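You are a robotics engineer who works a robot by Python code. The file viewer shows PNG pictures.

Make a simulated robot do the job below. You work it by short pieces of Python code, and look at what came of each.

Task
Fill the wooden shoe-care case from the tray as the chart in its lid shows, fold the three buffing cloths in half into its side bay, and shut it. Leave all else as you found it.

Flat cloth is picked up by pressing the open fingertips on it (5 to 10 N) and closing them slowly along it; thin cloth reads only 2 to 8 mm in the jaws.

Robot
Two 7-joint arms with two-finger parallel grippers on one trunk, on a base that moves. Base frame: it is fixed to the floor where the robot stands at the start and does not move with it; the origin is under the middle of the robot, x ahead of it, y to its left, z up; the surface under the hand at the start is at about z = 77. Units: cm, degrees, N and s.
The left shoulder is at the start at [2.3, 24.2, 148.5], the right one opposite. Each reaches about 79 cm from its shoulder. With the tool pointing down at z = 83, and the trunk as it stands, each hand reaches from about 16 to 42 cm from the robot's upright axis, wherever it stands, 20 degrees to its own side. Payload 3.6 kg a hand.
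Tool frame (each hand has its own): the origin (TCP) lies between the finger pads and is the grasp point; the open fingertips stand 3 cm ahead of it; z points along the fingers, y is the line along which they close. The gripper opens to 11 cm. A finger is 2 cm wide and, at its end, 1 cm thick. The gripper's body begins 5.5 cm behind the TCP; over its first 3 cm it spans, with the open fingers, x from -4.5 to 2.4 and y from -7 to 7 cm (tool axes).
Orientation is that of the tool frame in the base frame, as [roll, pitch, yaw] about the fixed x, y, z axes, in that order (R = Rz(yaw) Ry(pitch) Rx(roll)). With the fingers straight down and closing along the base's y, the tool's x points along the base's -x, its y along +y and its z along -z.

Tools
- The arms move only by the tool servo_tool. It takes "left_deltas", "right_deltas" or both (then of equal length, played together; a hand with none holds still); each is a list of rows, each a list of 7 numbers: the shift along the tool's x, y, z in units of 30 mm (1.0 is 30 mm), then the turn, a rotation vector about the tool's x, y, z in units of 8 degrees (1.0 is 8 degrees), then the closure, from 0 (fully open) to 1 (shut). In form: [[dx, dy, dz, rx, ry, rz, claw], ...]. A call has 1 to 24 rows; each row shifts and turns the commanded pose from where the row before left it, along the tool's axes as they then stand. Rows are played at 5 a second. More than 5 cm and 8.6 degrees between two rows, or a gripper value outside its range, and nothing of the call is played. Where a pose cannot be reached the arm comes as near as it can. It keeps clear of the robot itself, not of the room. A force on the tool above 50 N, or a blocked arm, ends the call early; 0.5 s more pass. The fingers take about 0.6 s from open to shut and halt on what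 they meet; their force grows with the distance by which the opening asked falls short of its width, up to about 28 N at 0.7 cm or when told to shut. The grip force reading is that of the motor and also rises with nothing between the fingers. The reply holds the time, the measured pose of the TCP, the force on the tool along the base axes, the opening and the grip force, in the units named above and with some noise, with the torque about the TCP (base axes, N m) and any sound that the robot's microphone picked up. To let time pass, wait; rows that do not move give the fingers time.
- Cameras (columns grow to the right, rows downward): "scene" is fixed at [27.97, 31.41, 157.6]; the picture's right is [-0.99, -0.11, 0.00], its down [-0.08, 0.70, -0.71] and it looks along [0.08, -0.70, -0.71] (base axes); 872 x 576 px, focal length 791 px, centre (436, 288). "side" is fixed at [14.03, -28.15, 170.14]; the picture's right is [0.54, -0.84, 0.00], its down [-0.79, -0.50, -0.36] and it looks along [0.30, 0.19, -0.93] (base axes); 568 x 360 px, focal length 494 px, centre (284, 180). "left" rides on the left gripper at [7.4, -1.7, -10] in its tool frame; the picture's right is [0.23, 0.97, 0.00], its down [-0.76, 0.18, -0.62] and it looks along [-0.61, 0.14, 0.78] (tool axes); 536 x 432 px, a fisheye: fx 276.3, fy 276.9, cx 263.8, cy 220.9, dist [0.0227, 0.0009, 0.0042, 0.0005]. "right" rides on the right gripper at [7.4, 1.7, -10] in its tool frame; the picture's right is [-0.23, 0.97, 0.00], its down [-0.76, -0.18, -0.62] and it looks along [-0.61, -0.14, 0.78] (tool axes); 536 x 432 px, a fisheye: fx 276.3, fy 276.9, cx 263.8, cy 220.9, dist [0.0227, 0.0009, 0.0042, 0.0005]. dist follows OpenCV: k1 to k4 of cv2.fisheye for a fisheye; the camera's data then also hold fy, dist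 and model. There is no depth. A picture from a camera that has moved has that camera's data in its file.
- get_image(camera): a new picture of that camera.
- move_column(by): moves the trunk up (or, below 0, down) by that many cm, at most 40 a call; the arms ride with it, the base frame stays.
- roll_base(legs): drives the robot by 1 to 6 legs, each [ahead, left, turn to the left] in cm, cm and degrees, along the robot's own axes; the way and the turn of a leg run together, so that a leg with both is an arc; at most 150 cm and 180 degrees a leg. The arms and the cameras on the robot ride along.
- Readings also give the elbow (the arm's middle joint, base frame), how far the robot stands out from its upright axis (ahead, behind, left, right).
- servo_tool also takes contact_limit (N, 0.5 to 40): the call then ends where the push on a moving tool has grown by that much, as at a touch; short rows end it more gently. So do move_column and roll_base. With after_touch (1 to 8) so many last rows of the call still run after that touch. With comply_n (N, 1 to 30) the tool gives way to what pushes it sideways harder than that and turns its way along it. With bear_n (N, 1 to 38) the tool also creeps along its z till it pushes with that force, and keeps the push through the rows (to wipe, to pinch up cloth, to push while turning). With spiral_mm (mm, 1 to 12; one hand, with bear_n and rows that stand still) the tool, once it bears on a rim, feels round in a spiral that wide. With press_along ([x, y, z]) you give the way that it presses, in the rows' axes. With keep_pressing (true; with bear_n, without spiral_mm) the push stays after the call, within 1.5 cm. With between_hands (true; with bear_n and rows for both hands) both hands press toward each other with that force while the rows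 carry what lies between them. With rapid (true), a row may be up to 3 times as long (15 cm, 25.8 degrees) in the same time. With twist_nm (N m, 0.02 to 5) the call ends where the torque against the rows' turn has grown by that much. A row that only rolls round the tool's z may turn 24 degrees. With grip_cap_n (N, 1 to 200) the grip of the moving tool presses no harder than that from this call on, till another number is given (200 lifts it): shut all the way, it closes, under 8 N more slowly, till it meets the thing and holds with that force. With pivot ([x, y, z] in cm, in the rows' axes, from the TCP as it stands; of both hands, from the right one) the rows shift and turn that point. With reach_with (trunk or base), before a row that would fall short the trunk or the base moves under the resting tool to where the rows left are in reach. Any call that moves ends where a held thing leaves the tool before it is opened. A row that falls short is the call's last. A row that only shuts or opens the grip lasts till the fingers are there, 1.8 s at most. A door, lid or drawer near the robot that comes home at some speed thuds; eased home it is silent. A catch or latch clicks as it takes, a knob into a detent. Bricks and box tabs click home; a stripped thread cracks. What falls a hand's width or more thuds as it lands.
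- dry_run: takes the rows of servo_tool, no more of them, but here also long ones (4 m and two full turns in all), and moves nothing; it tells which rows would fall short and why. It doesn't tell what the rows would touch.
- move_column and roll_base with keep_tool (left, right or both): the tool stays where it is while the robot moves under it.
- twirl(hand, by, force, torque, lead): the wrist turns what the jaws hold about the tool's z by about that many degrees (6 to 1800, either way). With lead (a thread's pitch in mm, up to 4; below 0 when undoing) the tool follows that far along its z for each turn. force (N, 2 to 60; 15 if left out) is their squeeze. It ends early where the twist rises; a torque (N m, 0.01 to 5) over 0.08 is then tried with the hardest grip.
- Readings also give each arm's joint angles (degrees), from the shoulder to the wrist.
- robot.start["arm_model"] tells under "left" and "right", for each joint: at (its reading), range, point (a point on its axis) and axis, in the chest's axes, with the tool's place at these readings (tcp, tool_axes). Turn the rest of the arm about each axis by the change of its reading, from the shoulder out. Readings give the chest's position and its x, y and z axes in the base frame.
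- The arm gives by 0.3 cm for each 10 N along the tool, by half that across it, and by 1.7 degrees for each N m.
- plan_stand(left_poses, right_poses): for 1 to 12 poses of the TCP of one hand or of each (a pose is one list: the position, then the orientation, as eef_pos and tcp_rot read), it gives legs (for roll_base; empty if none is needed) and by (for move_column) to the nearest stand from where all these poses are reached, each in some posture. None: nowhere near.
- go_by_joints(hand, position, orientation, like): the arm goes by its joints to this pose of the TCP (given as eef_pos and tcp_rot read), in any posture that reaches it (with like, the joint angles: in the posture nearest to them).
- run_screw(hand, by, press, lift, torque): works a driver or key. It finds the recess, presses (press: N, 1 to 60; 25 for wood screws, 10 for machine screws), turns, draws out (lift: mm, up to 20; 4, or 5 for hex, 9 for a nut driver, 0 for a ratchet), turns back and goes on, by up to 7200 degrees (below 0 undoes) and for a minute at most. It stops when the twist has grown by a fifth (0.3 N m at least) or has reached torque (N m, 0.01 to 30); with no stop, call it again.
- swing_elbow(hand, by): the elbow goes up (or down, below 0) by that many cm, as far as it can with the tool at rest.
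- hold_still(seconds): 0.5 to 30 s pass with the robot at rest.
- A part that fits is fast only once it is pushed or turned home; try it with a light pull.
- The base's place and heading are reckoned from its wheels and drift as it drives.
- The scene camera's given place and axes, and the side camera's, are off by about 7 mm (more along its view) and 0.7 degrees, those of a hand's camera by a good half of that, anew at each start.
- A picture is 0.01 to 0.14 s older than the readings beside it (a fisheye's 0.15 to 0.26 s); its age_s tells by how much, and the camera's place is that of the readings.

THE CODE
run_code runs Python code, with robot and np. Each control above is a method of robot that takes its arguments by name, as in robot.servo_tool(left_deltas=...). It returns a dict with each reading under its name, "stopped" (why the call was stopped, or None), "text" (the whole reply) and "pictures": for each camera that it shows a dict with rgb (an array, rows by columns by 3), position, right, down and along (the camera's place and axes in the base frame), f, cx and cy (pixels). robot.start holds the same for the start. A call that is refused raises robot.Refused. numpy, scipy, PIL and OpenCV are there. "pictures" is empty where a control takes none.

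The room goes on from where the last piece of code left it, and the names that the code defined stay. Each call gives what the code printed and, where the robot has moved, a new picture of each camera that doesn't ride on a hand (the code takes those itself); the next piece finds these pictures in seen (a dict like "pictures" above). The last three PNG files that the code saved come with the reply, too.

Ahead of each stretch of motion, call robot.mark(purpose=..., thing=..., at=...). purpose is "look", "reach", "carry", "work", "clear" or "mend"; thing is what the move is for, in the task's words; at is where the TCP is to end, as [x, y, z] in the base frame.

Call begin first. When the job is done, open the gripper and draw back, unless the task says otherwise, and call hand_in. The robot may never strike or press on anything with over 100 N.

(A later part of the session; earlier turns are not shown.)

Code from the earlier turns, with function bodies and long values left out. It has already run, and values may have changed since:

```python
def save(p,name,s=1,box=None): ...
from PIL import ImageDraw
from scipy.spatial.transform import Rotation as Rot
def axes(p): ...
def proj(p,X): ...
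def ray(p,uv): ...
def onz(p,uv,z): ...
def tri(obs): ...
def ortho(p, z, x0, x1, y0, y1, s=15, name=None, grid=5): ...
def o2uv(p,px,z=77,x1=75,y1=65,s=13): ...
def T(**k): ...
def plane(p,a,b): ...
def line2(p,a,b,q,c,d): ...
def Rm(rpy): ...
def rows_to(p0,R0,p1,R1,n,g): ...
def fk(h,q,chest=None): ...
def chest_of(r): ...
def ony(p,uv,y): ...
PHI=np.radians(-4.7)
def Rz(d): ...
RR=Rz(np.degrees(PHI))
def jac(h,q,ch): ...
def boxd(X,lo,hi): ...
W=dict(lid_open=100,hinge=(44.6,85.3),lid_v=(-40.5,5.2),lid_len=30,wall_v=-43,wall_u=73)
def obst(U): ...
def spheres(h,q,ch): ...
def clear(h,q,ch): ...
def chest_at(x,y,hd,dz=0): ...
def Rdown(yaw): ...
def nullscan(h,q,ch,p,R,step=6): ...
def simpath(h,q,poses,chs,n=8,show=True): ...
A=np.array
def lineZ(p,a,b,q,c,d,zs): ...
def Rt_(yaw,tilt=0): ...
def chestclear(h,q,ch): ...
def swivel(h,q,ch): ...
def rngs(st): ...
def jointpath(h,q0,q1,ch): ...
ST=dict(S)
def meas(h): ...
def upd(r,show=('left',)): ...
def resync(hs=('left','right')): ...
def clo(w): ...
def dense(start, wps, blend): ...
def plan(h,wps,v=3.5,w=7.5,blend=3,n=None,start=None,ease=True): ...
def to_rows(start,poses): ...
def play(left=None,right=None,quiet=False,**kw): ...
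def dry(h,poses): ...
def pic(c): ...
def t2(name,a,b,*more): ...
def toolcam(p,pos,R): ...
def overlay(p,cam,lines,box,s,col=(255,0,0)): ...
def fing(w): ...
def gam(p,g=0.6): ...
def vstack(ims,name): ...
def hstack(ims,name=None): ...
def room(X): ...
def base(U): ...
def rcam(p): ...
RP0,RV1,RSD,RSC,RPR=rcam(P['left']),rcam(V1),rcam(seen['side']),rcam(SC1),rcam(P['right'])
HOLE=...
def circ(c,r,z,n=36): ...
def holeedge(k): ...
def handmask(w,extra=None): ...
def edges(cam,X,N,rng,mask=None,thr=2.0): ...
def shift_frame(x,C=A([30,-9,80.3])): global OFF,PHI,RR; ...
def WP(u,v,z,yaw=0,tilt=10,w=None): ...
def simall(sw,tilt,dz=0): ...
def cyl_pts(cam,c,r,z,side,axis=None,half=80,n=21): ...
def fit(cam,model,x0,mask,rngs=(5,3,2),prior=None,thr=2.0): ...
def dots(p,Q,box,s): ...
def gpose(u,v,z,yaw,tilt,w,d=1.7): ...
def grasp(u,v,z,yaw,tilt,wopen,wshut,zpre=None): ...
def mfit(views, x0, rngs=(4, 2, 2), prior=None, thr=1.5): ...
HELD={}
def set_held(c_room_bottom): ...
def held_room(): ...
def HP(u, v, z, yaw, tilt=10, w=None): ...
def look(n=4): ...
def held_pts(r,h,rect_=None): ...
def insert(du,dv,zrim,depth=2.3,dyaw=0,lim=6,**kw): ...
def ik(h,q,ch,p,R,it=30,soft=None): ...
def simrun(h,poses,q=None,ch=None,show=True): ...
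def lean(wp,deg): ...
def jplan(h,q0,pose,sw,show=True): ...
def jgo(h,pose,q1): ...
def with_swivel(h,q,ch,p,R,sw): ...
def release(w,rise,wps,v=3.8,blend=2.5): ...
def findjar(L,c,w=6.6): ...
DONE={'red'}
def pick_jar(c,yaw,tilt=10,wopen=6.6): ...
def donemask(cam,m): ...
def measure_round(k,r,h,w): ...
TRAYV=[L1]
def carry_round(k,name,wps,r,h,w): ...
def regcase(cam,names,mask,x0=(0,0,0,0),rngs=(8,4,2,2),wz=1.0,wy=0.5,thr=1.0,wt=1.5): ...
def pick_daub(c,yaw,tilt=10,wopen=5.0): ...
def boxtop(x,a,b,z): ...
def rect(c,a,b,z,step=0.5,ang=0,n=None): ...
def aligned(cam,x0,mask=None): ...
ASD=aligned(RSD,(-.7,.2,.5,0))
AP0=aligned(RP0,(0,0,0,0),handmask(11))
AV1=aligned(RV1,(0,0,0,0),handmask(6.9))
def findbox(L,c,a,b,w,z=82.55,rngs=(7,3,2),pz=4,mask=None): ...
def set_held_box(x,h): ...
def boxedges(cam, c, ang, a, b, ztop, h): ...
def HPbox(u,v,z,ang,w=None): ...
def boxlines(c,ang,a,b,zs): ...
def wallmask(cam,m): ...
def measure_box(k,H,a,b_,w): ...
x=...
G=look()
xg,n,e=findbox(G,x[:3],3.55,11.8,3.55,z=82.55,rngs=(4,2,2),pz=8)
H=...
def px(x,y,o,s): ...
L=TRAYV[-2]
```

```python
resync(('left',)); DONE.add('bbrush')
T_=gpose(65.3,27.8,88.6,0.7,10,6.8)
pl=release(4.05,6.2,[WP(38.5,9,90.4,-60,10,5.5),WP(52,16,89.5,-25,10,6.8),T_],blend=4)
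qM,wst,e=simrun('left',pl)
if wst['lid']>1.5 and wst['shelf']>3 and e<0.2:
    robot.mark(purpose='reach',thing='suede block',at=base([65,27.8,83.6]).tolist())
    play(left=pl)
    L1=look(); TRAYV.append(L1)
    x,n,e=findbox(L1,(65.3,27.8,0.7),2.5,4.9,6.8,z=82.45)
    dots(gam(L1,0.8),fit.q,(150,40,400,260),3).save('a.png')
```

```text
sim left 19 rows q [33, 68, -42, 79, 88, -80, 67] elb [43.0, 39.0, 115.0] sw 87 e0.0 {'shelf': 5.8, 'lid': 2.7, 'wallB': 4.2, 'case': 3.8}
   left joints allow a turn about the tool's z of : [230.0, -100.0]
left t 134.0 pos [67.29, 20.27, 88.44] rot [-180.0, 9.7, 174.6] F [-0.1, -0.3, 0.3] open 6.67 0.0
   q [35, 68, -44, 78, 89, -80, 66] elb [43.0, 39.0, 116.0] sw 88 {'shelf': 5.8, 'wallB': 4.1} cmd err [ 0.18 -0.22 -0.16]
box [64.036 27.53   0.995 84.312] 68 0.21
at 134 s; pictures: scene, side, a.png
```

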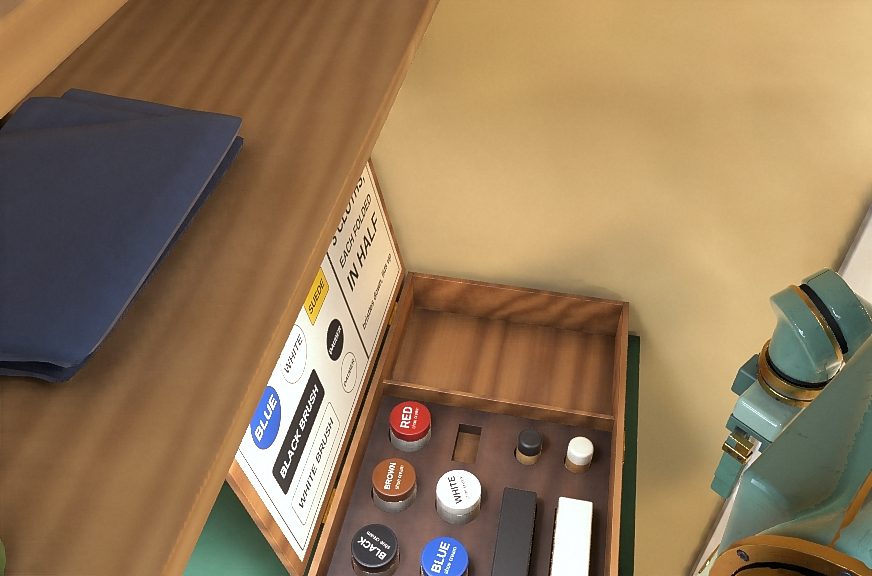

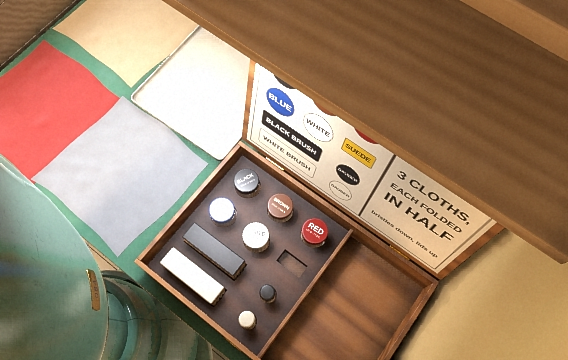

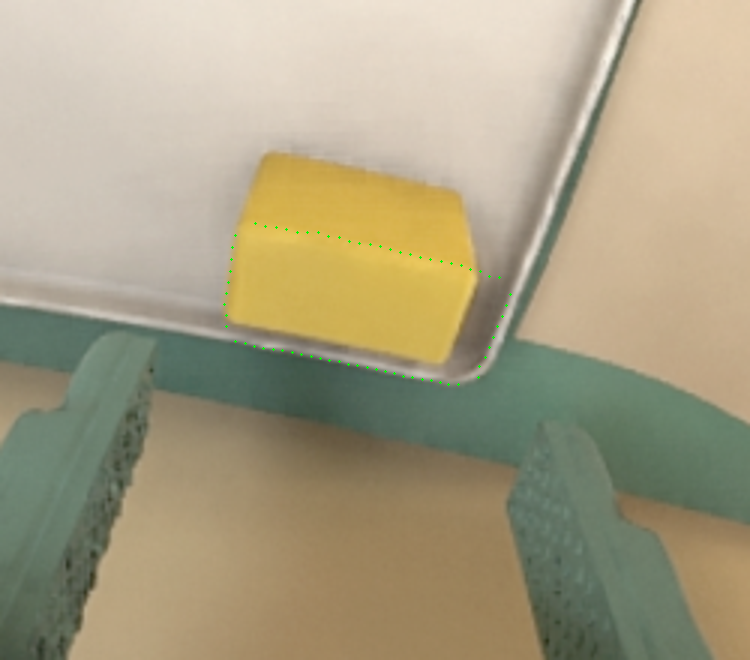

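```python
print([onz(L1,px(*p_,(150,40),3),82.45).round(2) for p_ in [(478,271),(237,226),(227,322),(445,365)]])
print([onz(L1,px(*p_,(150,40),3),77.8).round(2) for p_ in [(266,151),(461,191)]])
def blockmodel(x,a=2.5,b=4.9,h=4.7):
    X,N=rect(x[:2],a,b,x[3],0.5,x[2],(7,13)); Nl=N@Rz(x[2]); near=Nl[:,0]<-0.5
    X=X.copy(); X[near,2]-=h; return X,N
c0=np.mean([onz(L1,px(*p_,(150,40),3),82.45) for p_ in [(478,271),(237,226),(227,322),(445,365)]],0)
x,n,e=fit(L1,lambda x:blockmodel(x,x[4],x[5]),[c0[0],c0[1],0.7,82.45,2.5,4.9],None,rngs=(2.5,2),prior=[0,0,0.1,10,2,2]); print(x,n,e)
```

```text
[array([63.7 , 29.74, 82.45]), array([63.91, 24.95, 82.45]), array([66.17, 25.08, 82.45]), array([66.09, 29.81, 82.45])]
[array([64.13, 25.01, 77.8 ]), array([63.99, 29.85, 77.8 ])]
[64.941 27.386  0.583 82.448  2.402  4.85 ] 37 0.1
at 134 s; pictures: none, as the robot has not moved
```

```python
resync(('left',))
grasp(65.0,27.39,83.65,0.8,10,6.7,3.6)
G=look(); xg,n,e=fit(G,lambda x:blockmodel(x,2.45,4.85),[65.0,27.39,0.7,82.45],handmask(4.8),rngs=(4,2,2),prior=[0,0,0.3,10]); print(xg,n,e)
set_held_box(xg,4.7); print(HELD['b'].round(2))
if 4.4<ST['left_opening']<5.1:
    hu,hv=HOLE['suede']
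    wps=[HPbox(64.6,27.2,82,0.7),HPbox(48,16,85.5,0),HPbox(37,8,87,0),HPbox(hu+0.2,hv+1,86.8,0),HPbox(hu-0.2,hv-0.1,81.5,-0.2)]
    pl=plan('left',wps,v=3.8,blend=3); q,wst,e=simrun('left',pl)
    if wst['lid']>1.3 and wst['shelf']>3 and e<0.2:
        robot.mark(purpose='carry',thing='suede block',at=(wps[-1][0]-[0,0,3.2]).tolist())
        play(left=pl); H=look()
        b,Rb=held_room(); print(b.round(2),np.degrees(np.arctan2(Rb[1,0],Rb[0,0])).round(2),H['position'].round(2))
        j,n,e=fit(H,lambda x:blockmodel(x,2.45,4.85),[b[0],b[1],-0.2,b[2]+4.7],handmask(4.8),rngs=(3,2),prior=[0,0,0.3,10]); print(j,n,e)
        hstack([dots(gam(H,0.7),fit.q,(170,40,370,260),3),ortho(gam(H,0.6),80.05,28,37,-22,-12,66,grid=1)],'a.png')
```

```text
left_mean force : [0.01, -0.21, 0.33]
   right_mean force : [0.08, 0.12, 0.16]
   left joints allow a turn about the tool's z of : [230.0, -110.0]
left t 136.5 pos [66.78, 20.1, 83.64] rot [179.9, 10.1, 175.1] F [-0.1, -0.1, 0.3] open 4.71 27.7
   q [33, 63, -45, 73, 84, -74, 64] elb [43.0, 37.0, 113.0] sw 88 {'wallB': 4.5} cmd err [ 0.01 -0.02 -0.01]
[65.051 18.783  1.647 82.437] 11 0.28
[ 0.83 -8.6   5.83]
sim left 20 rows q [43, 17, -67, 101, 79, -130, 150] elb [36.0, 15.0, 103.0] sw 48 e0.0 {'shelf': -0.9, 'wallB': 4.6}
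at 137 s; pictures: scene, side
```

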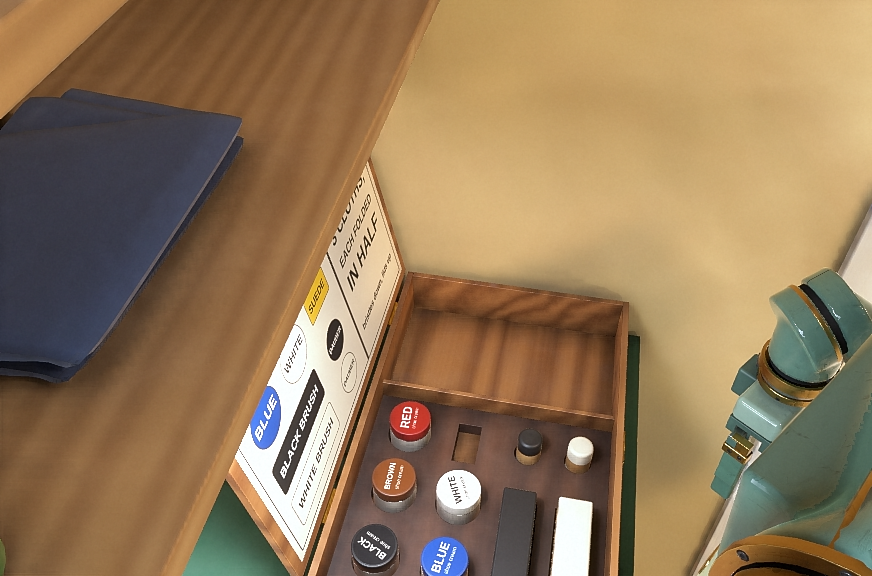

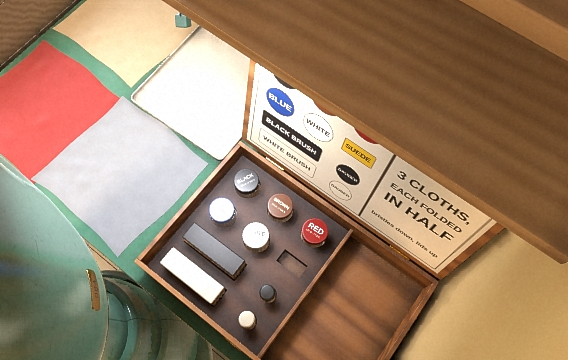

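```python
xg,n,e=fit(G,lambda x:blockmodel(x,2.45,4.85),[65.0,27.39,0.7,82.45],handmask(4.8),rngs=(4,2,2),prior=[0,100,2,10]); print(xg,n,e)
set_held_box(xg,4.7); print(HELD['b'].round(2))
wps=[HPbox(64.6,27.0,81,0.7),HPbox(51,15.5,84.5,0),HPbox(38,7.5,87,0),HPbox(hu+0.2,hv+1,86.8,0),HPbox(hu-0.2,hv-0.1,81.5,-0.2)]
pl=plan('left',wps,v=3.8,blend=3); q,wst,e=simrun('left',pl)
if wst['lid']>1.3 and wst['shelf']>3 and e<0.2 and abs(HELD['b'][1])<0.2:
    robot.mark(purpose='carry',thing='suede block',at=(wps[-1][0]-[0,0,3.2]).tolist())
    play(left=pl); H=look()
    b,Rb=held_room(); print(b.round(2),np.degrees(np.arctan2(Rb[1,0],Rb[0,0])).round(2),H['position'].round(2))
    j,n,e=fit(H,lambda x:blockmodel(x,2.45,4.85),[b[0],b[1],-0.2,b[2]+4.7],handmask(4.8),rngs=(3,2),prior=[0,100,0.3,10]); print(j,n,e)
    hstack([dots(gam(H,0.7),fit.q,(170,40,370,260),3),ortho(gam(H,0.6),80.05,28,37,-22,-12,66,grid=1)],'a.png')
```

```text
[65.876 27.39   0.756 81.379] 26 0.13
[ 0.08 -0.01  7.06]
sim left 19 rows q [54, 3, -73, 82, 80, -122, 148] elb [35.0, 7.0, 107.0] sw 53 e0.0 {'shelf': 5.4, 'lid': 1.3, 'wallB': 5.1}
at 137 s; pictures: none, as the robot has not moved
```

```python
overlay(gam(G,0.8),G,boxlines((65.0,27.39),0.7,2.45,4.85,[82.45,77.75]),(180,80,350,260),4).save('a.png')
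```

```text
at 137 s; pictures: a.png
```

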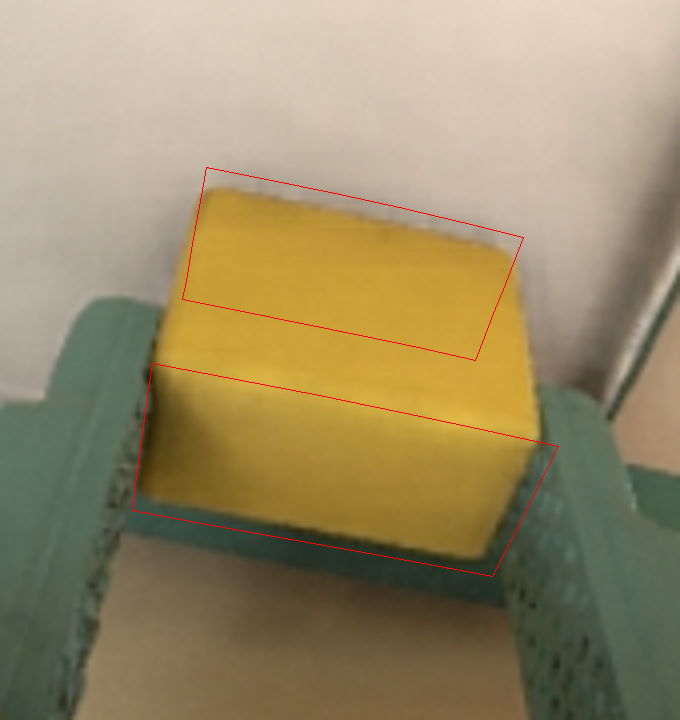

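```python
set_held_box([65.05,27.36,0.75,82.45],4.7); print(HELD['b'].round(2))
wps=[HPbox(64.6,27.0,81,0.7),HPbox(51,17,84.5,0),HPbox(37,9,87,0),HPbox(hu+0.2,hv+1,86.8,0),HPbox(hu-0.2,hv-0.1,81.3,-0.2)]
pl=plan('left',wps,v=3.8,blend=3); q,wst,e=simrun('left',pl)
if wst['lid']>1.3 and wst['shelf']>3 and e<0.2 and abs(HELD['b'][1])<0.2:
    robot.mark(purpose='carry',thing='suede block',at=(wps[-1][0]-[0,0,3.2]).tolist())
    play(left=pl); H=look()
    b,Rb=held_room(); an=np.degrees(np.arctan2(Rb[1,0],Rb[0,0])); print(b.round(2),an.round(2),H['position'].round(2))
    hstack([overlay(gam(H,0.7),H,boxlines(b,an,2.45,4.85,[b[2],b[2]+4.7]),(170,40,370,260),3),ortho(gam(H,0.6),80.05,28,37,-22,-12,66,grid=1)],'a.png')
```

```text
[ 0.7  -0.03  5.86]
sim left 19 rows q [52, 3, -70, 79, 75, -120, 144] elb [34.0, 7.0, 106.0] sw 50 e0.0 {'shelf': 5.7, 'lid': 2.3, 'wallB': 4.8}
   left joints allow a turn about the tool's z of : [310.0, -40.0]
left t 140.9 pos [29.66, -21.1, 87.06] rot [179.7, 10.1, 174.2] F [0.1, 0.0, -0.4] open 4.71 28.0
   q [51, 3, -70, 79, 75, -120, 143] elb [34.0, 7.0, 106.0] sw 49 {} cmd err [ 0.06 -0.1  -0.13]
[ 32.22 -17.32  81.17] -0.11 [ 22.9  -19.06  95.57]
at 141 s; pictures: scene, side, a.png
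```

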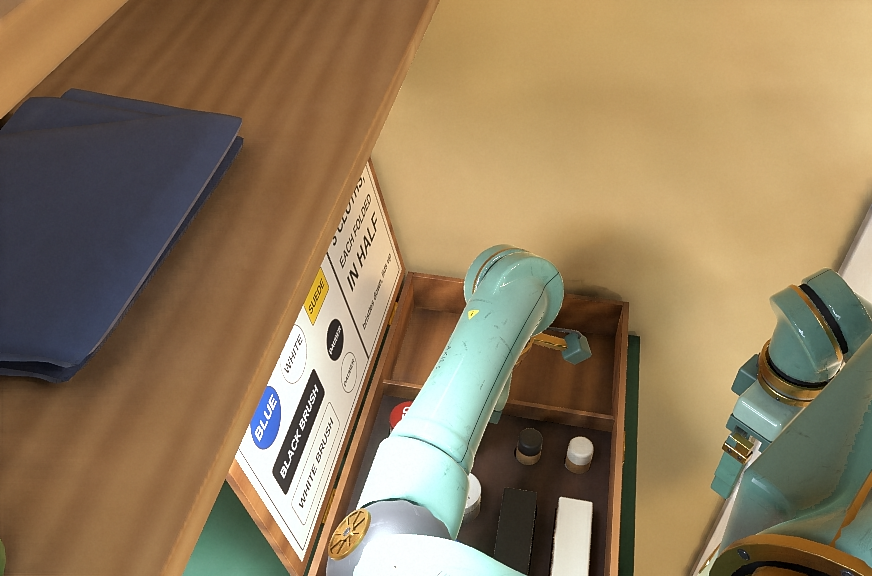

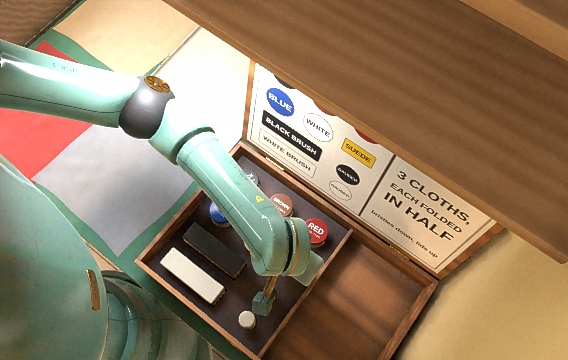

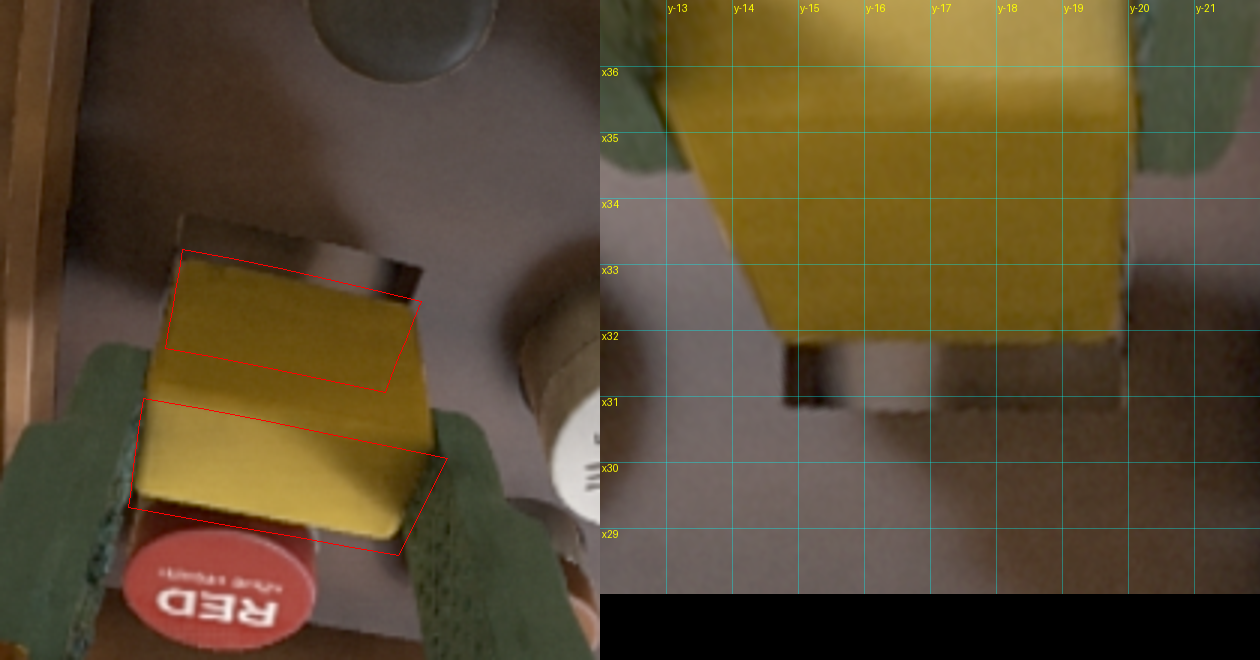

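```python
resync(('left',))
dep=insert(0.0,0.04,80.05)
```

```text
STOPPED: stopped in row 9 (left hand): the force on the tool changed by as much as was asked; the commanded pose now lies on the row's line, as far along as the tool got
   left joints allow a turn about the tool's z of : [310.0, -50.0]
   stopped in row 9 (left hand) : the force on the tool changed by as much as was asked; the commanded pose now lies on the row's line, as far along as the tool got
left t 143.5 pos [29.7, -21.12, 83.91] rot [179.8, 10.2, 174.2] F [-0.1, -0.3, 1.9] open 4.71 28.0
   q [50, 2, -71, 74, 69, -113, 138] elb [33.0, 7.0, 105.0] sw 49 {'case': 3.6} cmd err [ 0.04 -0.06  0.32]
held bottom [ 32.27 -17.35  78.02] below rim by 2.03
at 143 s; pictures: scene, side
```

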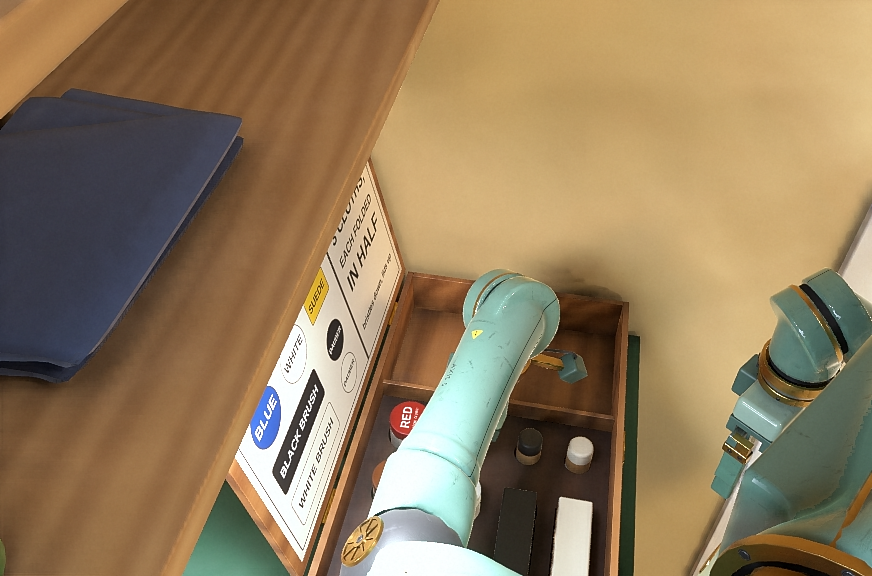

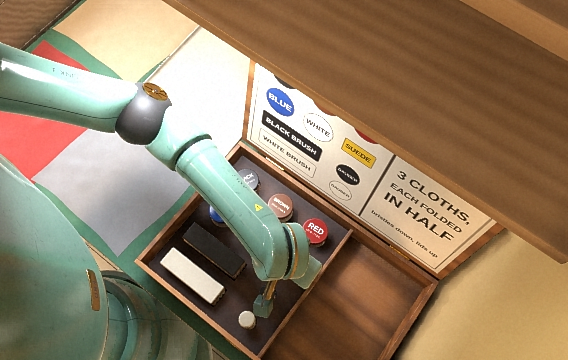

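```python
resync(('left',)); DONE.add('suede')
def realign(p,ref):
    q=dict(ref); q['rgb']=p['rgb']; return q
SDn=realign(seen['side'],ASD)
hstack([ortho(gam(AP0,0.7),0,-50,40,-60,130,4,grid=10),ortho(gam(AV1,0.7),0,-50,40,-60,130,4,grid=10)],'a.png')
hstack([ortho(gam(RPR,0.7),0,-50,40,-70,120,4,grid=10),ortho(gam(measure_round.H,0.7),0,-50,40,-70,120,4,grid=10)],'b.png')
hstack([ortho(SDn,77.5,8,72,2,70,11),ortho(AP0,77.5,8,72,2,70,11)],'c.png')
```

```text
at 143 s; pictures: a.png, b.png, c.png
```

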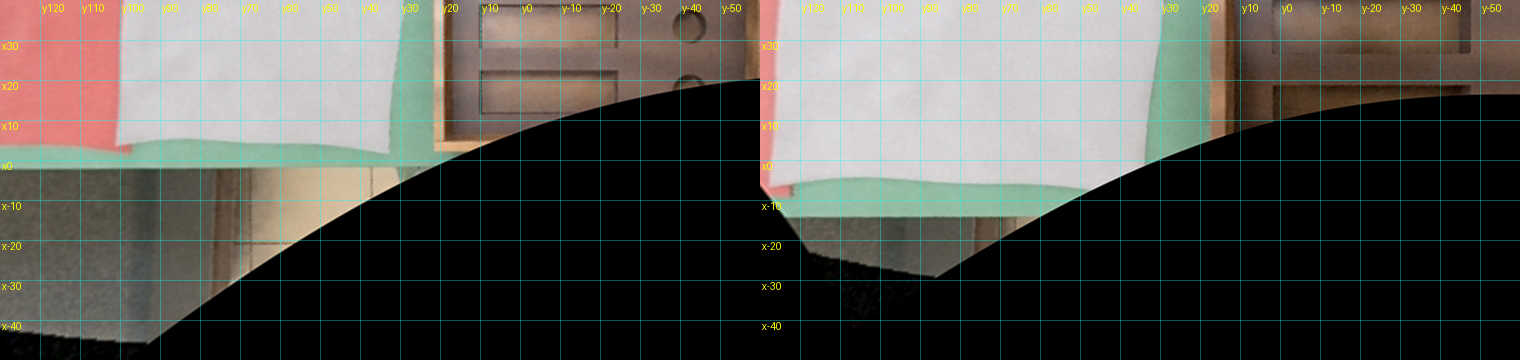

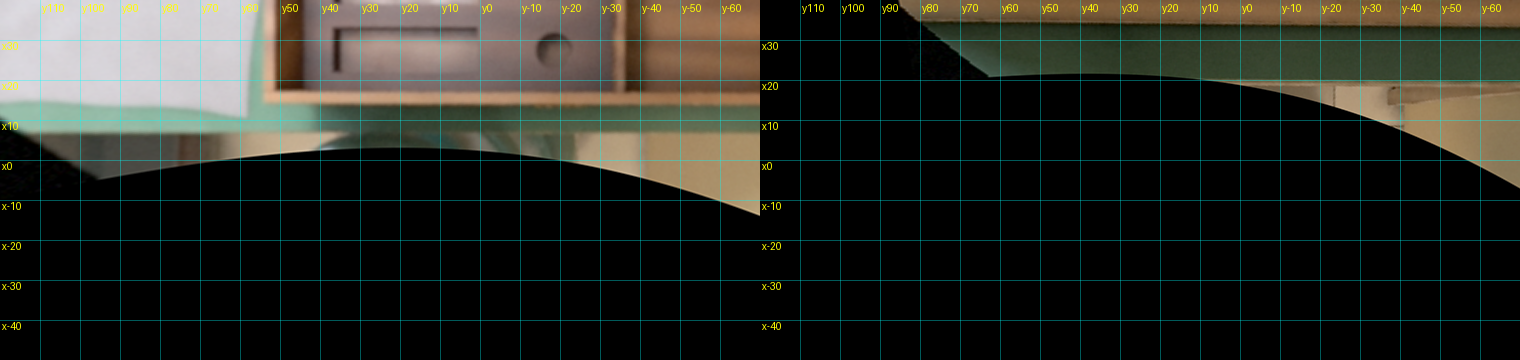

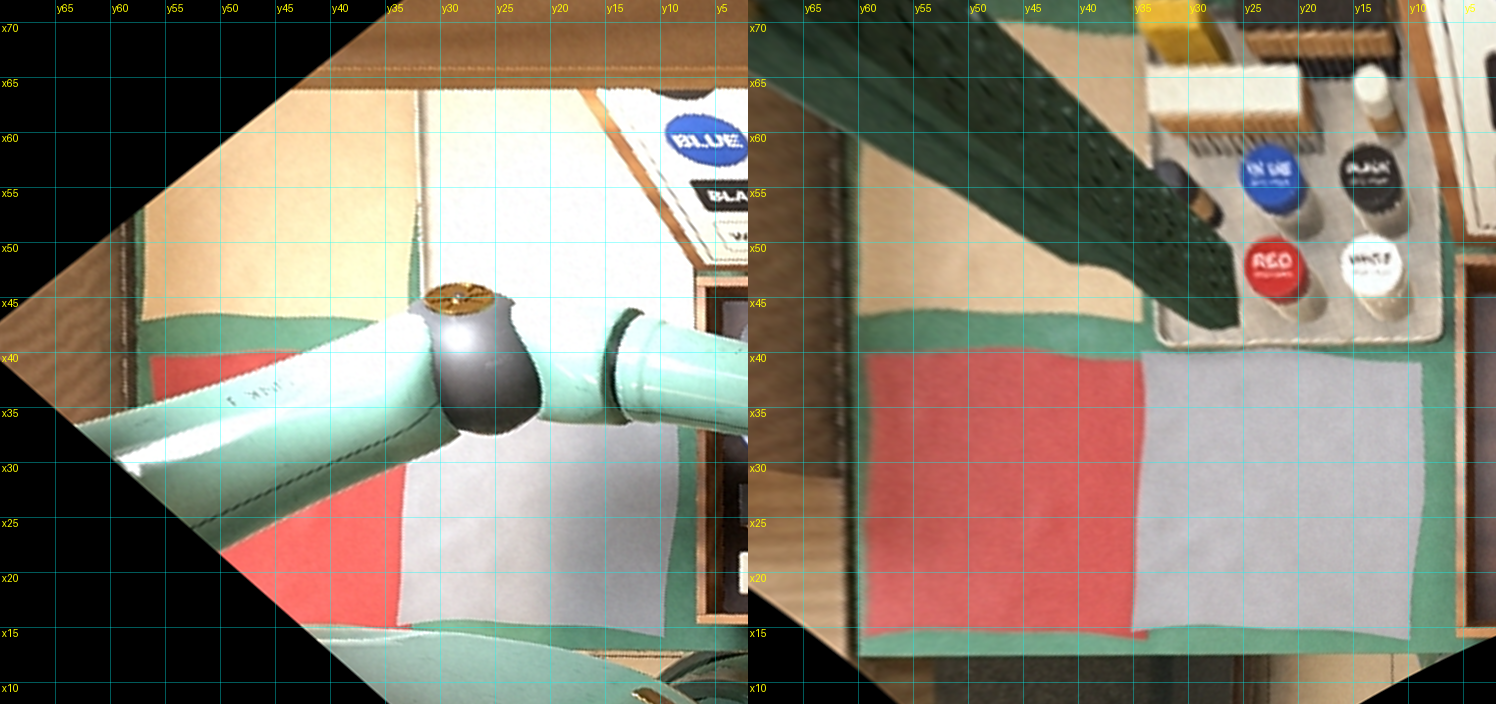

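```python
W.update(wall_v=-40.8,hinge=(44.4,85.5))
def chest_room(u,v,hd,dz):
    a=0.43+0.208*(-dz); R=RR@Rz(hd); Rc=R@Rot.from_euler('y',a,degrees=True).as_matrix()
    return base([u,v,148.5+dz])+R[:,0]*33*np.sin(np.radians(a)),Rc
def robot_room():
    x,y,h=ST['robot x, y, heading']; U=room([x,y,0]); return U[0],U[1],h-np.degrees(PHI),ST['chest position'][2]-148.5
print(np.round(robot_room(),1),chest_room(*robot_room())[0].round(1),ST['chest position'])
def Rl(ln,yaw=0,tilt=0): return RR@Rot.from_euler('x',-ln,degrees=True).as_matrix()@RR.T@Rt_(yaw,tilt)
def TIP(u,v,z,ln=0,w=0,yaw=0,tilt=0):
    R=Rl(ln,yaw,tilt); return (base([u,v,z])-3*R[:,2],R,clo(w))
def armgap(ql,qr,ch):
    a=spheres('left',ql,ch);b=spheres('right',qr,ch)
    return float((np.linalg.norm(a[:,None,:3]-b[None,:,:3],axis=-1)-a[:,None,3]-b[None,:,3]).min())
SEED=dict(left=[[30,30,-55,110,70,-115,120]],right=[[30,20,-50,90,70,110,120],[10,20,-20,90,-70,-110,-100],[10,20,-20,90,100,120,100]])
def solve_sw(h,ch,pose,sw,seed):
    q,e=ik(h,seed,ch,pose[0],pose[1],150)
    if e>0.3: return q,e
    return min(nullscan(h,q,ch,pose[0],pose[1],6),key=lambda x:abs(swivel(h,x,ch)-sw)),e
ch=chest_room(-3,29,-40,-12)
for s in SEED['right']:
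    for sw in(20,40,60):
        q,e=solve_sw('right',ch,TIP(18.3,21.7,77.6),sw,s); print(q.round(),round(e,1),round(swivel('right',q,ch)),round(chestclear('right',q,ch),1))
```

```text
[ -3.1   9.8 -37.1 -21.9] [ -0.3   7.4 126.6] [-0.25, 7.58, 126.56]
[  6. -10. -59.  72. 148.  99. 170.] 0.0 -3 -5.4
[  6. -10. -59.  72. 148.  99. 170.] 0.0 -3 -5.4
[  6. -10. -59.  72. 148.  99. 170.] 0.0 -3 -5.4
[ 18.  -5. -75.  72.  43. -97.  63.] 0.0 18 -2.1
[ 31.  -4. -94.  72.  56. -91.  74.] 0.0 42 0.8
[  42.   -6. -109.   72.   65.  -82.   80.] 0.0 62 2.2
[  7. -10. -60.  72. 148.  99. 170.] 0.0 -2 -5.2
[  7. -10. -60.  72. 148.  99. 170.] 0.0 -2 -5.2
[  7. -10. -60.  72. 148.  99. 170.] 0.0 -2 -5.2
at 143 s; pictures: none, as the robot has not moved
```

```python
def simtwo(ql,qr,steps,show=True):
    # steps: list of (left poses, right poses, chest list or one chest)
    out=[]
    for nm,PL,PR,CH in steps:
        wl={};wr={};em=[0,0];gap=99
        for i,(a,b) in enumerate(zip(PL,PR)):
            ch=CH[i] if isinstance(CH,list) else CH
            ql,e1=ik('left',ql,ch,a[0],a[1],soft=(25,0.8)); qr,e2=ik('right',qr,ch,b[0],b[1],soft=(25,0.8)); em=[max(em[0],e1),max(em[1],e2)]
            for h,q,w in(('left',ql,wl),('right',qr,wr)):
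                c=clear(h,q,ch); c['chest']=round(chestclear(h,q,ch),1)
                for k,v in c.items(): w[k]=min(w.get(k,99),v)
            gap=min(gap,armgap(ql,qr,ch))
        f=lambda w:{k:v for k,v in w.items() if v<4}
        if show: print('  ',nm,'L',ql.round().astype(int).tolist(),'sw%.0f'%swivel('left',ql,ch),f(wl),'R',qr.round().astype(int).tolist(),'sw%.0f'%swivel('right',qr,ch),f(wr),'e%.1f/%.1f gap%.1f'%(*em,gap))
        out.append((wl,wr,em,gap))
    return ql,qr,out
def pair(uc,v,z,ln=0,w=0,d=18): return TIP(uc+d/2,v,z,ln,w),TIP(uc-d/2,v,z,ln,w)
def seg(pairs,n=8):
    return [plan('left',[p[k] for p in pairs[1:]],start=pairs[0][k],n=n,ease=False) for k in(0,1)]
def trial(s1,s2,swl,swr,vmid=-8):
    c1=chest_room(*s1);c2=chest_room(*s2)
    P0_=pair(27.3,21.7,77.6);P1_=pair(29.5,21.7,96.5);P2_=pair(29.5,vmid,96.5);P3_=pair(29.75,-37,96.5,25);P4_=pair(29.75,-37,89,25);P5_=pair(29.75,-27,80,25)
    ql,e1=solve_sw('left',c1,P0_[0],swl,SEED['left'][0]);qr,e2=solve_sw('right',c1,P0_[1],swr,[31,-4,-94,72,56,-91,74])
    print(s1,s2,swl,swr,round(e1,1),round(e2,1))
    chs=[chest_room(*(A(s1)*(1-s)+A(s2)*s)) for s in np.linspace(0,1,9)[1:]]
    simtwo(ql,qr,[('lift',*seg([P0_,P1_]),c1),('drive',*seg([P1_,P2_]),chs),('over',*seg([P2_,P3_]),c2),('lay',*seg([P3_,P4_,P5_]),c2)])
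trial((-3,30,-25,-12),(-3,1,-40,-12),35,45,-14)
trial((-3,29,-35,-12),(-3,3,-45,-14),35,45,-10)
trial((-3,26,-20,-12),(-3,2,-45,-14),35,40,-14)
```

```text
(-3, 30, -25, -12) (-3, 1, -40, -12) 35 45 0.0 0.0
   lift L [33, 13, -42, 98, 87, -144, 128] sw31 {} R [45, 9, -83, 112, 92, -132, 117] sw50 {'chest': -0.7} e0.0/0.0 gap3.5
   drive L [33, 21, -41, 101, 90, -139, 138] sw39 {} R [45, 6, -80, 106, 92, -131, 97] sw49 {'wallR': -0.4, 'chest': -0.2} e0.0/0.0 gap3.5
   over L [46, -2, -40, 62, 57, -87, 102] sw27 {'wallR': 1.6} R [52, 23, -78, 102, 80, -134, 80] sw64 {'wallR': -8.1} e0.0/0.0 gap3.5
   lay L [32, 8, -47, 56, 52, -59, 85] sw36 {'lid': 0.8, 'wallR': 1.6, 'case': -0.1} R [38, 6, -89, 73, 51, -106, 73] sw55 {'wallR': -7.3, 'case': -0.1} e0.0/0.0 gap3.5
(-3, 29, -35, -12) (-3, 3, -45, -14) 35 45 0.0 0.0
   lift L [25, 25, -36, 110, 92, -144, 135] sw37 {} R [44, -1, -84, 104, 91, -133, 110] sw46 {'chest': -1.2} e0.0/0.0 gap3.5
   drive L [31, 33, -40, 112, 98, -139, 147] sw47 {} R [48, -1, -82, 104, 96, -135, 100] sw49 {'wallR': 3.6, 'chest': -0.8} e0.0/0.0 gap3.5
   over L [46, 1, -37, 67, 58, -92, 107] sw27 {'wallR': 1.6} R [54, 19, -75, 99, 81, -134, 74] sw62 {'wallR': -5.4, 'chest': 3.2} e0.0/0.0 gap3.5
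   lay L [30, 11, -42, 65, 50, -65, 91] sw33 {'lid': 0.8, 'wallR': 1.6, 'case': -0.1} R [40, 5, -88, 74, 52, -108, 68] sw54 {'wallR': -4.6, 'case': -0.1} e0.0/0.0 gap3.5
(-3, 26, -20, -12) (-3, 2, -45, -14) 35 40 0.0 0.0
   lift L [33, 14, -44, 99, 88, -143, 124] sw33 {} R [41, 5, -81, 111, 92, -137, 125] sw44 {'chest': -1.9} e0.0/0.0 gap3.5
   drive L [35, 29, -43, 107, 97, -139, 146] sw46 {} R [45, 2, -76, 105, 97, -139, 97] sw45 {'wallR': 2.0, 'chest': -1.4} e0.0/0.0 gap3.5
   over L [45, 3, -38, 71, 59, -93, 108] sw28 {'wallR': 1.6} R [53, 18, -75, 99, 81, -137, 76] sw60 {'wallR': -5.9} e0.0/0.0 gap3.5
   lay L [28, 13, -41, 67, 51, -66, 92] sw34 {'lid': 0.8, 'wallR': 1.6, 'case': -0.1} R [40, 4, -88, 74, 51, -109, 69] sw53 {'wallR': -5.1, 'case': -0.1} e0.0/0.0 gap3.5
at 143 s; pictures: none, as the robot has not moved
```

```python
def feas(h,ch,pose,seed):
    q,e=ik(h,seed,ch,pose[0],pose[1],100)
    if e>0.3: return 'X%.0f'%e
    ok=[]
    for qq in nullscan(h,q,ch,pose[0],pose[1],8):
        sp=spheres(h,qq,ch)[:11]; o=obst(room(sp[:,:3])); c=min((o[k]-sp[:,3]).min() for k in('shelf','lid','wallR','case'))
        if c>1.0 and chestclear(h,qq,ch)>0 and abs(qq[5])<150 and abs(qq[6])<160 and qq[3]>18: ok.append(swivel(h,qq,ch))
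    return '%d..%d'%(min(ok),max(ok)) if ok else 'none'
def pair(uc,v,z,ln=0,w=0,d=17,tr=0,tl=0): return TIP(uc+d/2,v,z,ln,w,0,tl),TIP(uc-d/2,v,z,ln,w,0,tr)
SR=[31,-4,-94,72,56,-91,74];SL=SEED['left'][0]
for st in [(-3,3,-45,-12),(-3,3,-45,-6),(-6,0,-45,-10),(-6,3,-50,-12),(-3,6,-55,-12),(-6,0,-55,-10),(-4,-2,-55,-6),(-6,4,-40,-18)]:
    ch=chest_room(*st)
    print(st,[(feas('left',ch,a,SL),feas('right',ch,b,SR)) for a,b in [pair(29.75,-12,95,10),pair(29.75,-25,94,20),pair(29.75,-37,89,25),pair(29.75,-27,80,25)]])
for st in [(-3,30,-30,-10),(-6,30,-30,-10),(-6,30,-45,-10),(-6,25,-15,-10),(-6,30,-15,-10),(-9,30,-30,-12)]:
    ch=chest_room(*st)
    print(st,[(feas('left',ch,a,SL),feas('right',ch,b,SR)) for a,b in [pair(27.3,21.7,77.6),pair(29.5,18,95),pair(29.5,12,95.5,10)]])
```

```text
(-3, 3, -45, -12) [('-4..62', '34..124'), ('-12..63', '9..143'), ('-23..80', '3..40'), ('-22..101', '15..123')]
(-3, 3, -45, -6) [('-5..52', '22..119'), ('-13..47', '9..133'), ('X1', '2..53'), ('-80..136', '21..117')]
(-6, 0, -45, -10) [('-4..67', '31..106'), ('-15..66', '15..135'), ('-31..81', '4..37'), ('-37..104', '30..119')]
(-6, 3, -50, -12) [('-8..68', '33..109'), ('-19..66', '15..136'), ('-34..81', '3..54'), ('-36..103', '31..119')]
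(-3, 6, -55, -12) [('-3..58', '22..116'), ('-13..56', '12..140'), ('-33..68', '4..136'), ('-24..79', '21..122')]
(-6, 0, -55, -10) [('-2..66', '50..72'), ('-11..63', '29..115'), ('-37..71', '17..132'), ('-22..90', 'X2')]
(-4, -2, -55, -6) [('0..53', '63..69'), ('-4..54', '29..110'), ('-31..55', '17..59'), ('-21..76', 'X3')]
(-6, 4, -40, -18) [('23..80', '54..139'), ('-14..82', '135..151'), ('-14..108', '-2..33'), ('-24..127', '6..131')]
(-3, 30, -30, -10) [('-3..103', '20..112'), ('-5..66', '12..143'), ('-6..63', '36..141')]
(-6, 30, -30, -10) [('-7..111', '20..114'), ('-9..67', '12..144'), ('-11..64', '30..143')]
(-6, 30, -45, -10) [('-7..97', '71..78'), ('-9..64', '20..122'), ('-11..60', '18..129')]
(-6, 25, -15, -10) [('-10..132', '18..114'), ('-3..72', '11..142'), ('-3..75', '41..140')]
(-6, 30, -15, -10) [('-13..129', '6..117'), ('-1..71', '19..138'), ('0..75', '42..136')]
(-9, 30, -30, -12) [('-17..123', '20..118'), ('-17..73', '12..146'), ('-15..70', '36..146')]
at 143 s; pictures: none, as the robot has not moved
```

```python
def ride(P,c1,c2):
    Rr=c2[1]@c1[1].T; return tuple((Rr@(p[0]-c1[0])+c2[0],Rr@p[1],p[2]) for p in P)
def trial(s1,s2,swl,swr,d=17,vl=19):
    c1=chest_room(*s1);c2=chest_room(*s2)
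    P0_=pair(27.3,21.7,77.6,d=d);P1_=pair(29.5,vl,95.5,d=d)
    ql,e1=solve_sw('left',c1,P0_[0],swl,SL);qr,e2=solve_sw('right',c1,P0_[1],swr,SR)
    print(s1,s2,swl,swr,ql.round(),qr.round())
    chs=[chest_room(*(A(s1)*(1-s)+A(s2)*s)) for s in np.linspace(0,1,7)[1:]]; RD=[ride(P1_,c1,c) for c in chs]
    simtwo(ql,qr,[('lift',*seg([P0_,P1_]),c1),('drive',[r[0] for r in RD],[r[1] for r in RD],chs),('over',*seg([RD[-1],pair(29.75,-26,94,18,d=d),pair(29.75,-37,89,25,d=d)],10),c2),('lay',*seg([pair(29.75,-37,89,25,d=d),pair(29.75,-27.3,80,25,d=d)]),c2)])
trial((-4,30,-33,-11),(-3,7,-53,-11),30,35)
trial((-4,30,-28,-12),(-3,8,-55,-12),30,25)
trial((-4,30,-33,-9),(-2,6,-55,-9),25,30)
```

```text
(-4, 30, -33, -11) (-3, 7, -53, -11) 30 35 [ 19.  12. -40.  72.  48. -93.  94.] [ 26.  -1. -84.  72.  51. -91.  71.]
   lift L [24, 9, -29, 98, 77, -146, 123] sw19 {} R [34, 3, -73, 103, 85, -137, 99] sw36 {'chest': 1.7} e0.0/0.0 gap2.6
   drive L [27, 13, -34, 98, 80, -141, 126] sw27 {} R [34, 3, -73, 103, 85, -137, 99] sw36 {'chest': 2.1} e0.0/0.0 gap2.6
   over L [45, -1, -33, 43, 46, -67, 92] sw24 {'lid': 3.1, 'wallR': 1.6} R [49, 6, -78, 67, 53, -100, 42] sw59 {'wallR': 1.6} e0.0/0.0 gap2.4
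   lay L [29, 8, -34, 54, 46, -58, 87] sw29 {'lid': 1.2, 'wallR': 2.8, 'case': -0.1} R [41, -5, -87, 53, 42, -89, 48] sw55 {'wallR': 2.8, 'case': -0.1, 'chest': 3.3} e0.0/0.0 gap2.6
(-4, 30, -28, -12) (-3, 8, -55, -12) 30 25 [ 24.  10. -46.  69.  50. -94.  94.] [ 21.   3. -74.  78.  47. -97.  72.]
   lift L [30, 7, -36, 94, 80, -144, 124] sw23 {} R [24, 3, -61, 108, 87, -154, 106] sw23 {'chest': 1.6} e0.0/0.0 gap2.6
   drive L [32, 11, -40, 94, 82, -140, 125] sw29 {} R [35, 7, -71, 108, 89, -140, 107] sw38 {'chest': 2.0} e0.0/0.0 gap2.6
   over L [45, 1, -34, 47, 48, -70, 95] sw26 {'lid': 3.1, 'wallR': 1.6} R [51, 5, -77, 66, 54, -100, 39] sw58 {'wallR': 1.6} e0.0/0.0 gap2.0
   lay L [29, 11, -35, 58, 46, -60, 91] sw31 {'lid': 1.2, 'wallR': 2.8, 'case': -0.1} R [42, -6, -86, 53, 43, -89, 46] sw54 {'wallR': 2.8, 'case': -0.1, 'chest': 3.3} e0.0/0.0 gap2.6
(-4, 30, -33, -9) (-2, 6, -55, -9) 25 30 [ 18.   9. -36.  66.  43. -88.  88.] [ 23.  -3. -80.  65.  46. -87.  65.]
   lift L [20, 3, -23, 94, 65, -141, 113] sw11 {} R [27, 2, -68, 100, 76, -136, 91] sw28 {'chest': 1.7} e0.0/0.0 gap2.6
   drive L [21, 4, -24, 94, 66, -141, 113] sw13 {} R [28, 2, -68, 100, 76, -136, 92] sw28 {'chest': 2.2} e0.0/0.0 gap2.6
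   over L [39, -1, -27, 47, 41, -67, 91] sw18 {'lid': 3.1, 'wallR': 1.6} R [47, 4, -78, 64, 49, -96, 40] sw57 {'wallR': 1.6, 'chest': 3.9} e0.0/0.0 gap2.2
   lay L [24, 7, -28, 54, 41, -56, 84] sw23 {'lid': 1.2, 'wallR': 2.8, 'case': -0.1} R [38, -9, -88, 46, 38, -83, 45] sw53 {'wallR': 2.8, 'case': -0.1, 'chest': 1.9} e0.0/0.0 gap2.6
at 143 s; pictures: none, as the robot has not moved
```

```python
def drive_to(u,v,hd,**kw):
    u0,v0,h0,_=robot_room(); th=hd-h0; t=np.radians(th)
    d=Rz(-(h0+th/2))@A([u-u0,v-v0,0])/(np.sinc(t/2/np.pi))
    r=robot.roll_base(legs=[[float(d[0]),float(d[1]),float(th)]],**kw); upd(r,show=()); resync()
    print('base',np.round(robot_room(),1),'t',ST['time_s']); return r
M=WP(36,-1,90.5,-4,0,4.5)
pl=release(5.5,6.2,[M],blend=2.5); qM,wst,e=simrun('left',pl)
robot.mark(purpose='clear',thing='suede block',at=M[0].tolist())
play(left=pl)
K1=look()
robot.mark(purpose='reach',thing='grey buffing cloth',at=base([35,22,101.5]).tolist())
upd(robot.move_column(by=11),show=('left','right')); resync()
if clear('left',ST['left_joint angles'],chest_of(ST))['shelf']>3:
    drive_to(-4,30,-33)
    print(room(meas('left')[0]).round(1),room(meas('right')[0]).round(1))
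overlay(gam(K1,0.8),K1,[],(0,0,400,290),2).save('a.png')
```

```text
sim left 10 rows q [43, 33, -59, 113, 95, -127, 141] elb [41.0, 23.0, 106.0] sw 57 e0.0 {'lid': 5.3, 'case': 3.6}
   left joints allow a turn about the tool's z of : [310.0, -30.0]
left t 145.9 pos [35.32, -5.19, 90.57] rot [-179.8, 0.2, 170.2] F [-0.2, -0.3, 0.2] open 4.62 0.0
   q [44, 34, -61, 113, 94, -125, 141] elb [42.0, 23.0, 106.0] sw 58 {'lid': 5.4} cmd err [-0.06  0.08  0.07]
STOPPED: the arm was blocked (left upper arm on something outside, left, 1.27 m up); the commanded pose is now the measured one
   the left upper arm leant on something, up to 60 N : 
   hardest press of base, trunk or arm so far : 43 N
   stops so far : 1
left t 148.5 pos [35.01, -5.14, 99.75] rot [180.0, 0.0, 170.1] F [0.0, -0.1, 0.1] open 4.62 0.2
   q [55, 37, -76, 110, 96, -111, 138] elb [44.0, 22.0, 120.0] sw 71 {'shelf': 0.8} cmd err [-0.37  0.13  9.25]
right t 148.5 pos [-1.21, -18.45, 97.01] rot [180.0, 0.0, 137.4] F [-0.4, 0.4, 0.1] open 11.0 0.0
   q [-15, 22, -23, 141, 129, 154, 150] elb [-28.0, -14.0, 106.0] sw 19 {} cmd err [ 0.03 -0.02  9.42]
at 148 s; hardest press of base, trunk or arm so far: 43 N; pictures: scene, side, a.png
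```

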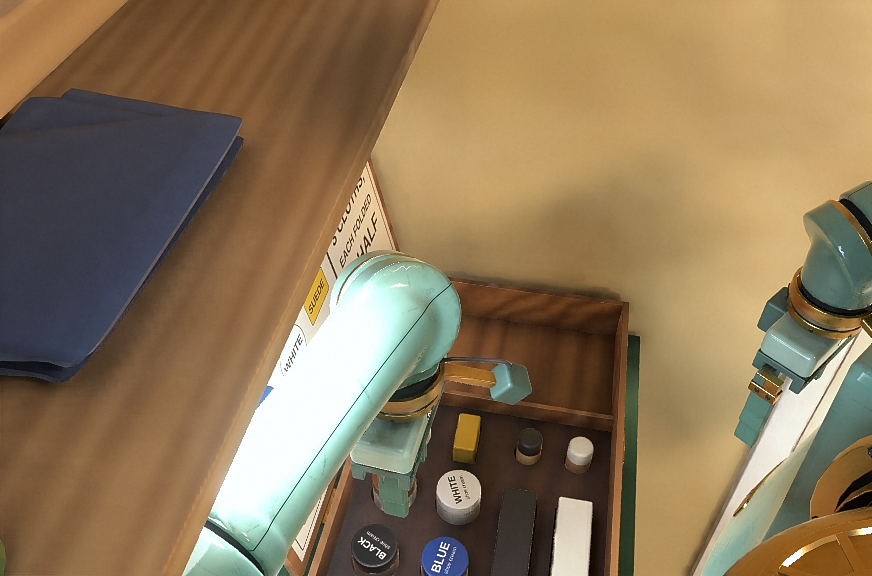

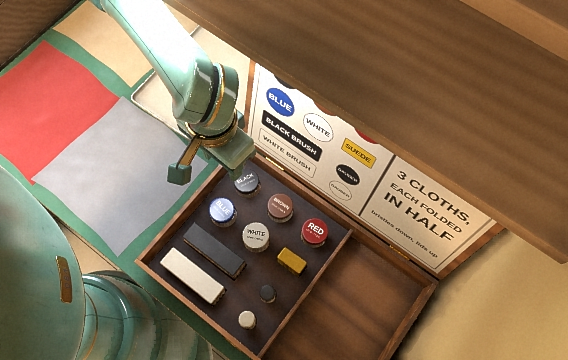

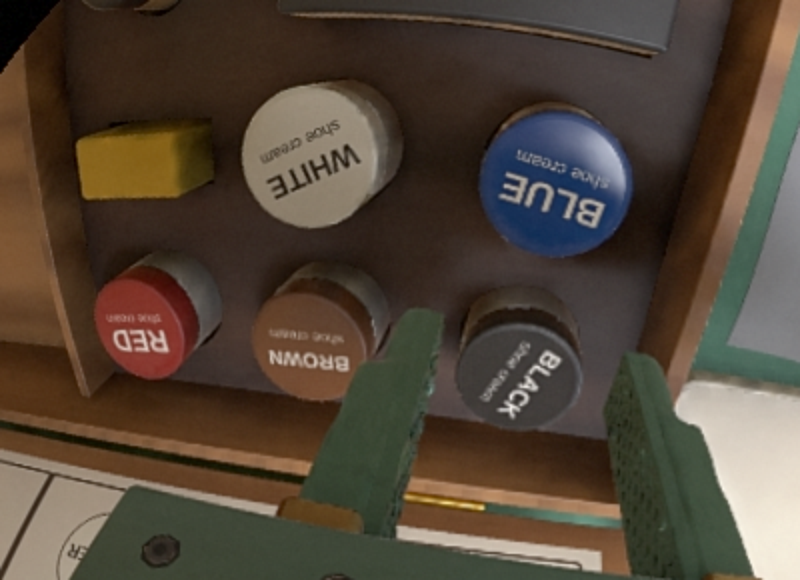

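```python
_obst=obst
def obst(U):
    o=_obst(U); o['shelf']=boxd(U,[36.0,-45,126.5],[80,70,135]); o['cabinet']=boxd(U,[28,60,0],[80,120,97]); return o
robot.mark(purpose='mend',thing='left elbow away from the shelf',at=meas('left')[0].tolist())
upd(robot.swing_elbow(hand='left',by=-11)); resync()
print(np.round(robot_room(),1),room(ST['left_elbow']).round(1))
```

```text
hardest press of base, trunk or arm so far : 43 N
   stops so far : 1
left t 149.8 pos [35.02, -5.11, 99.75] rot [179.9, -0.3, 170.1] F [0.0, -0.2, 0.1] open 4.62 0.1
   q [26, 20, -37, 110, 98, -154, 144] elb [33.0, 22.0, 109.0] sw 33 {'shelf': 1.8} cmd err [0.01 0.03 0.  ]
[ -3.1   9.8 -37.1 -13.2] [ 30.9  25.9 108.9]
at 150 s; hardest press of base, trunk or arm so far: 43 N; pictures: scene, side
```

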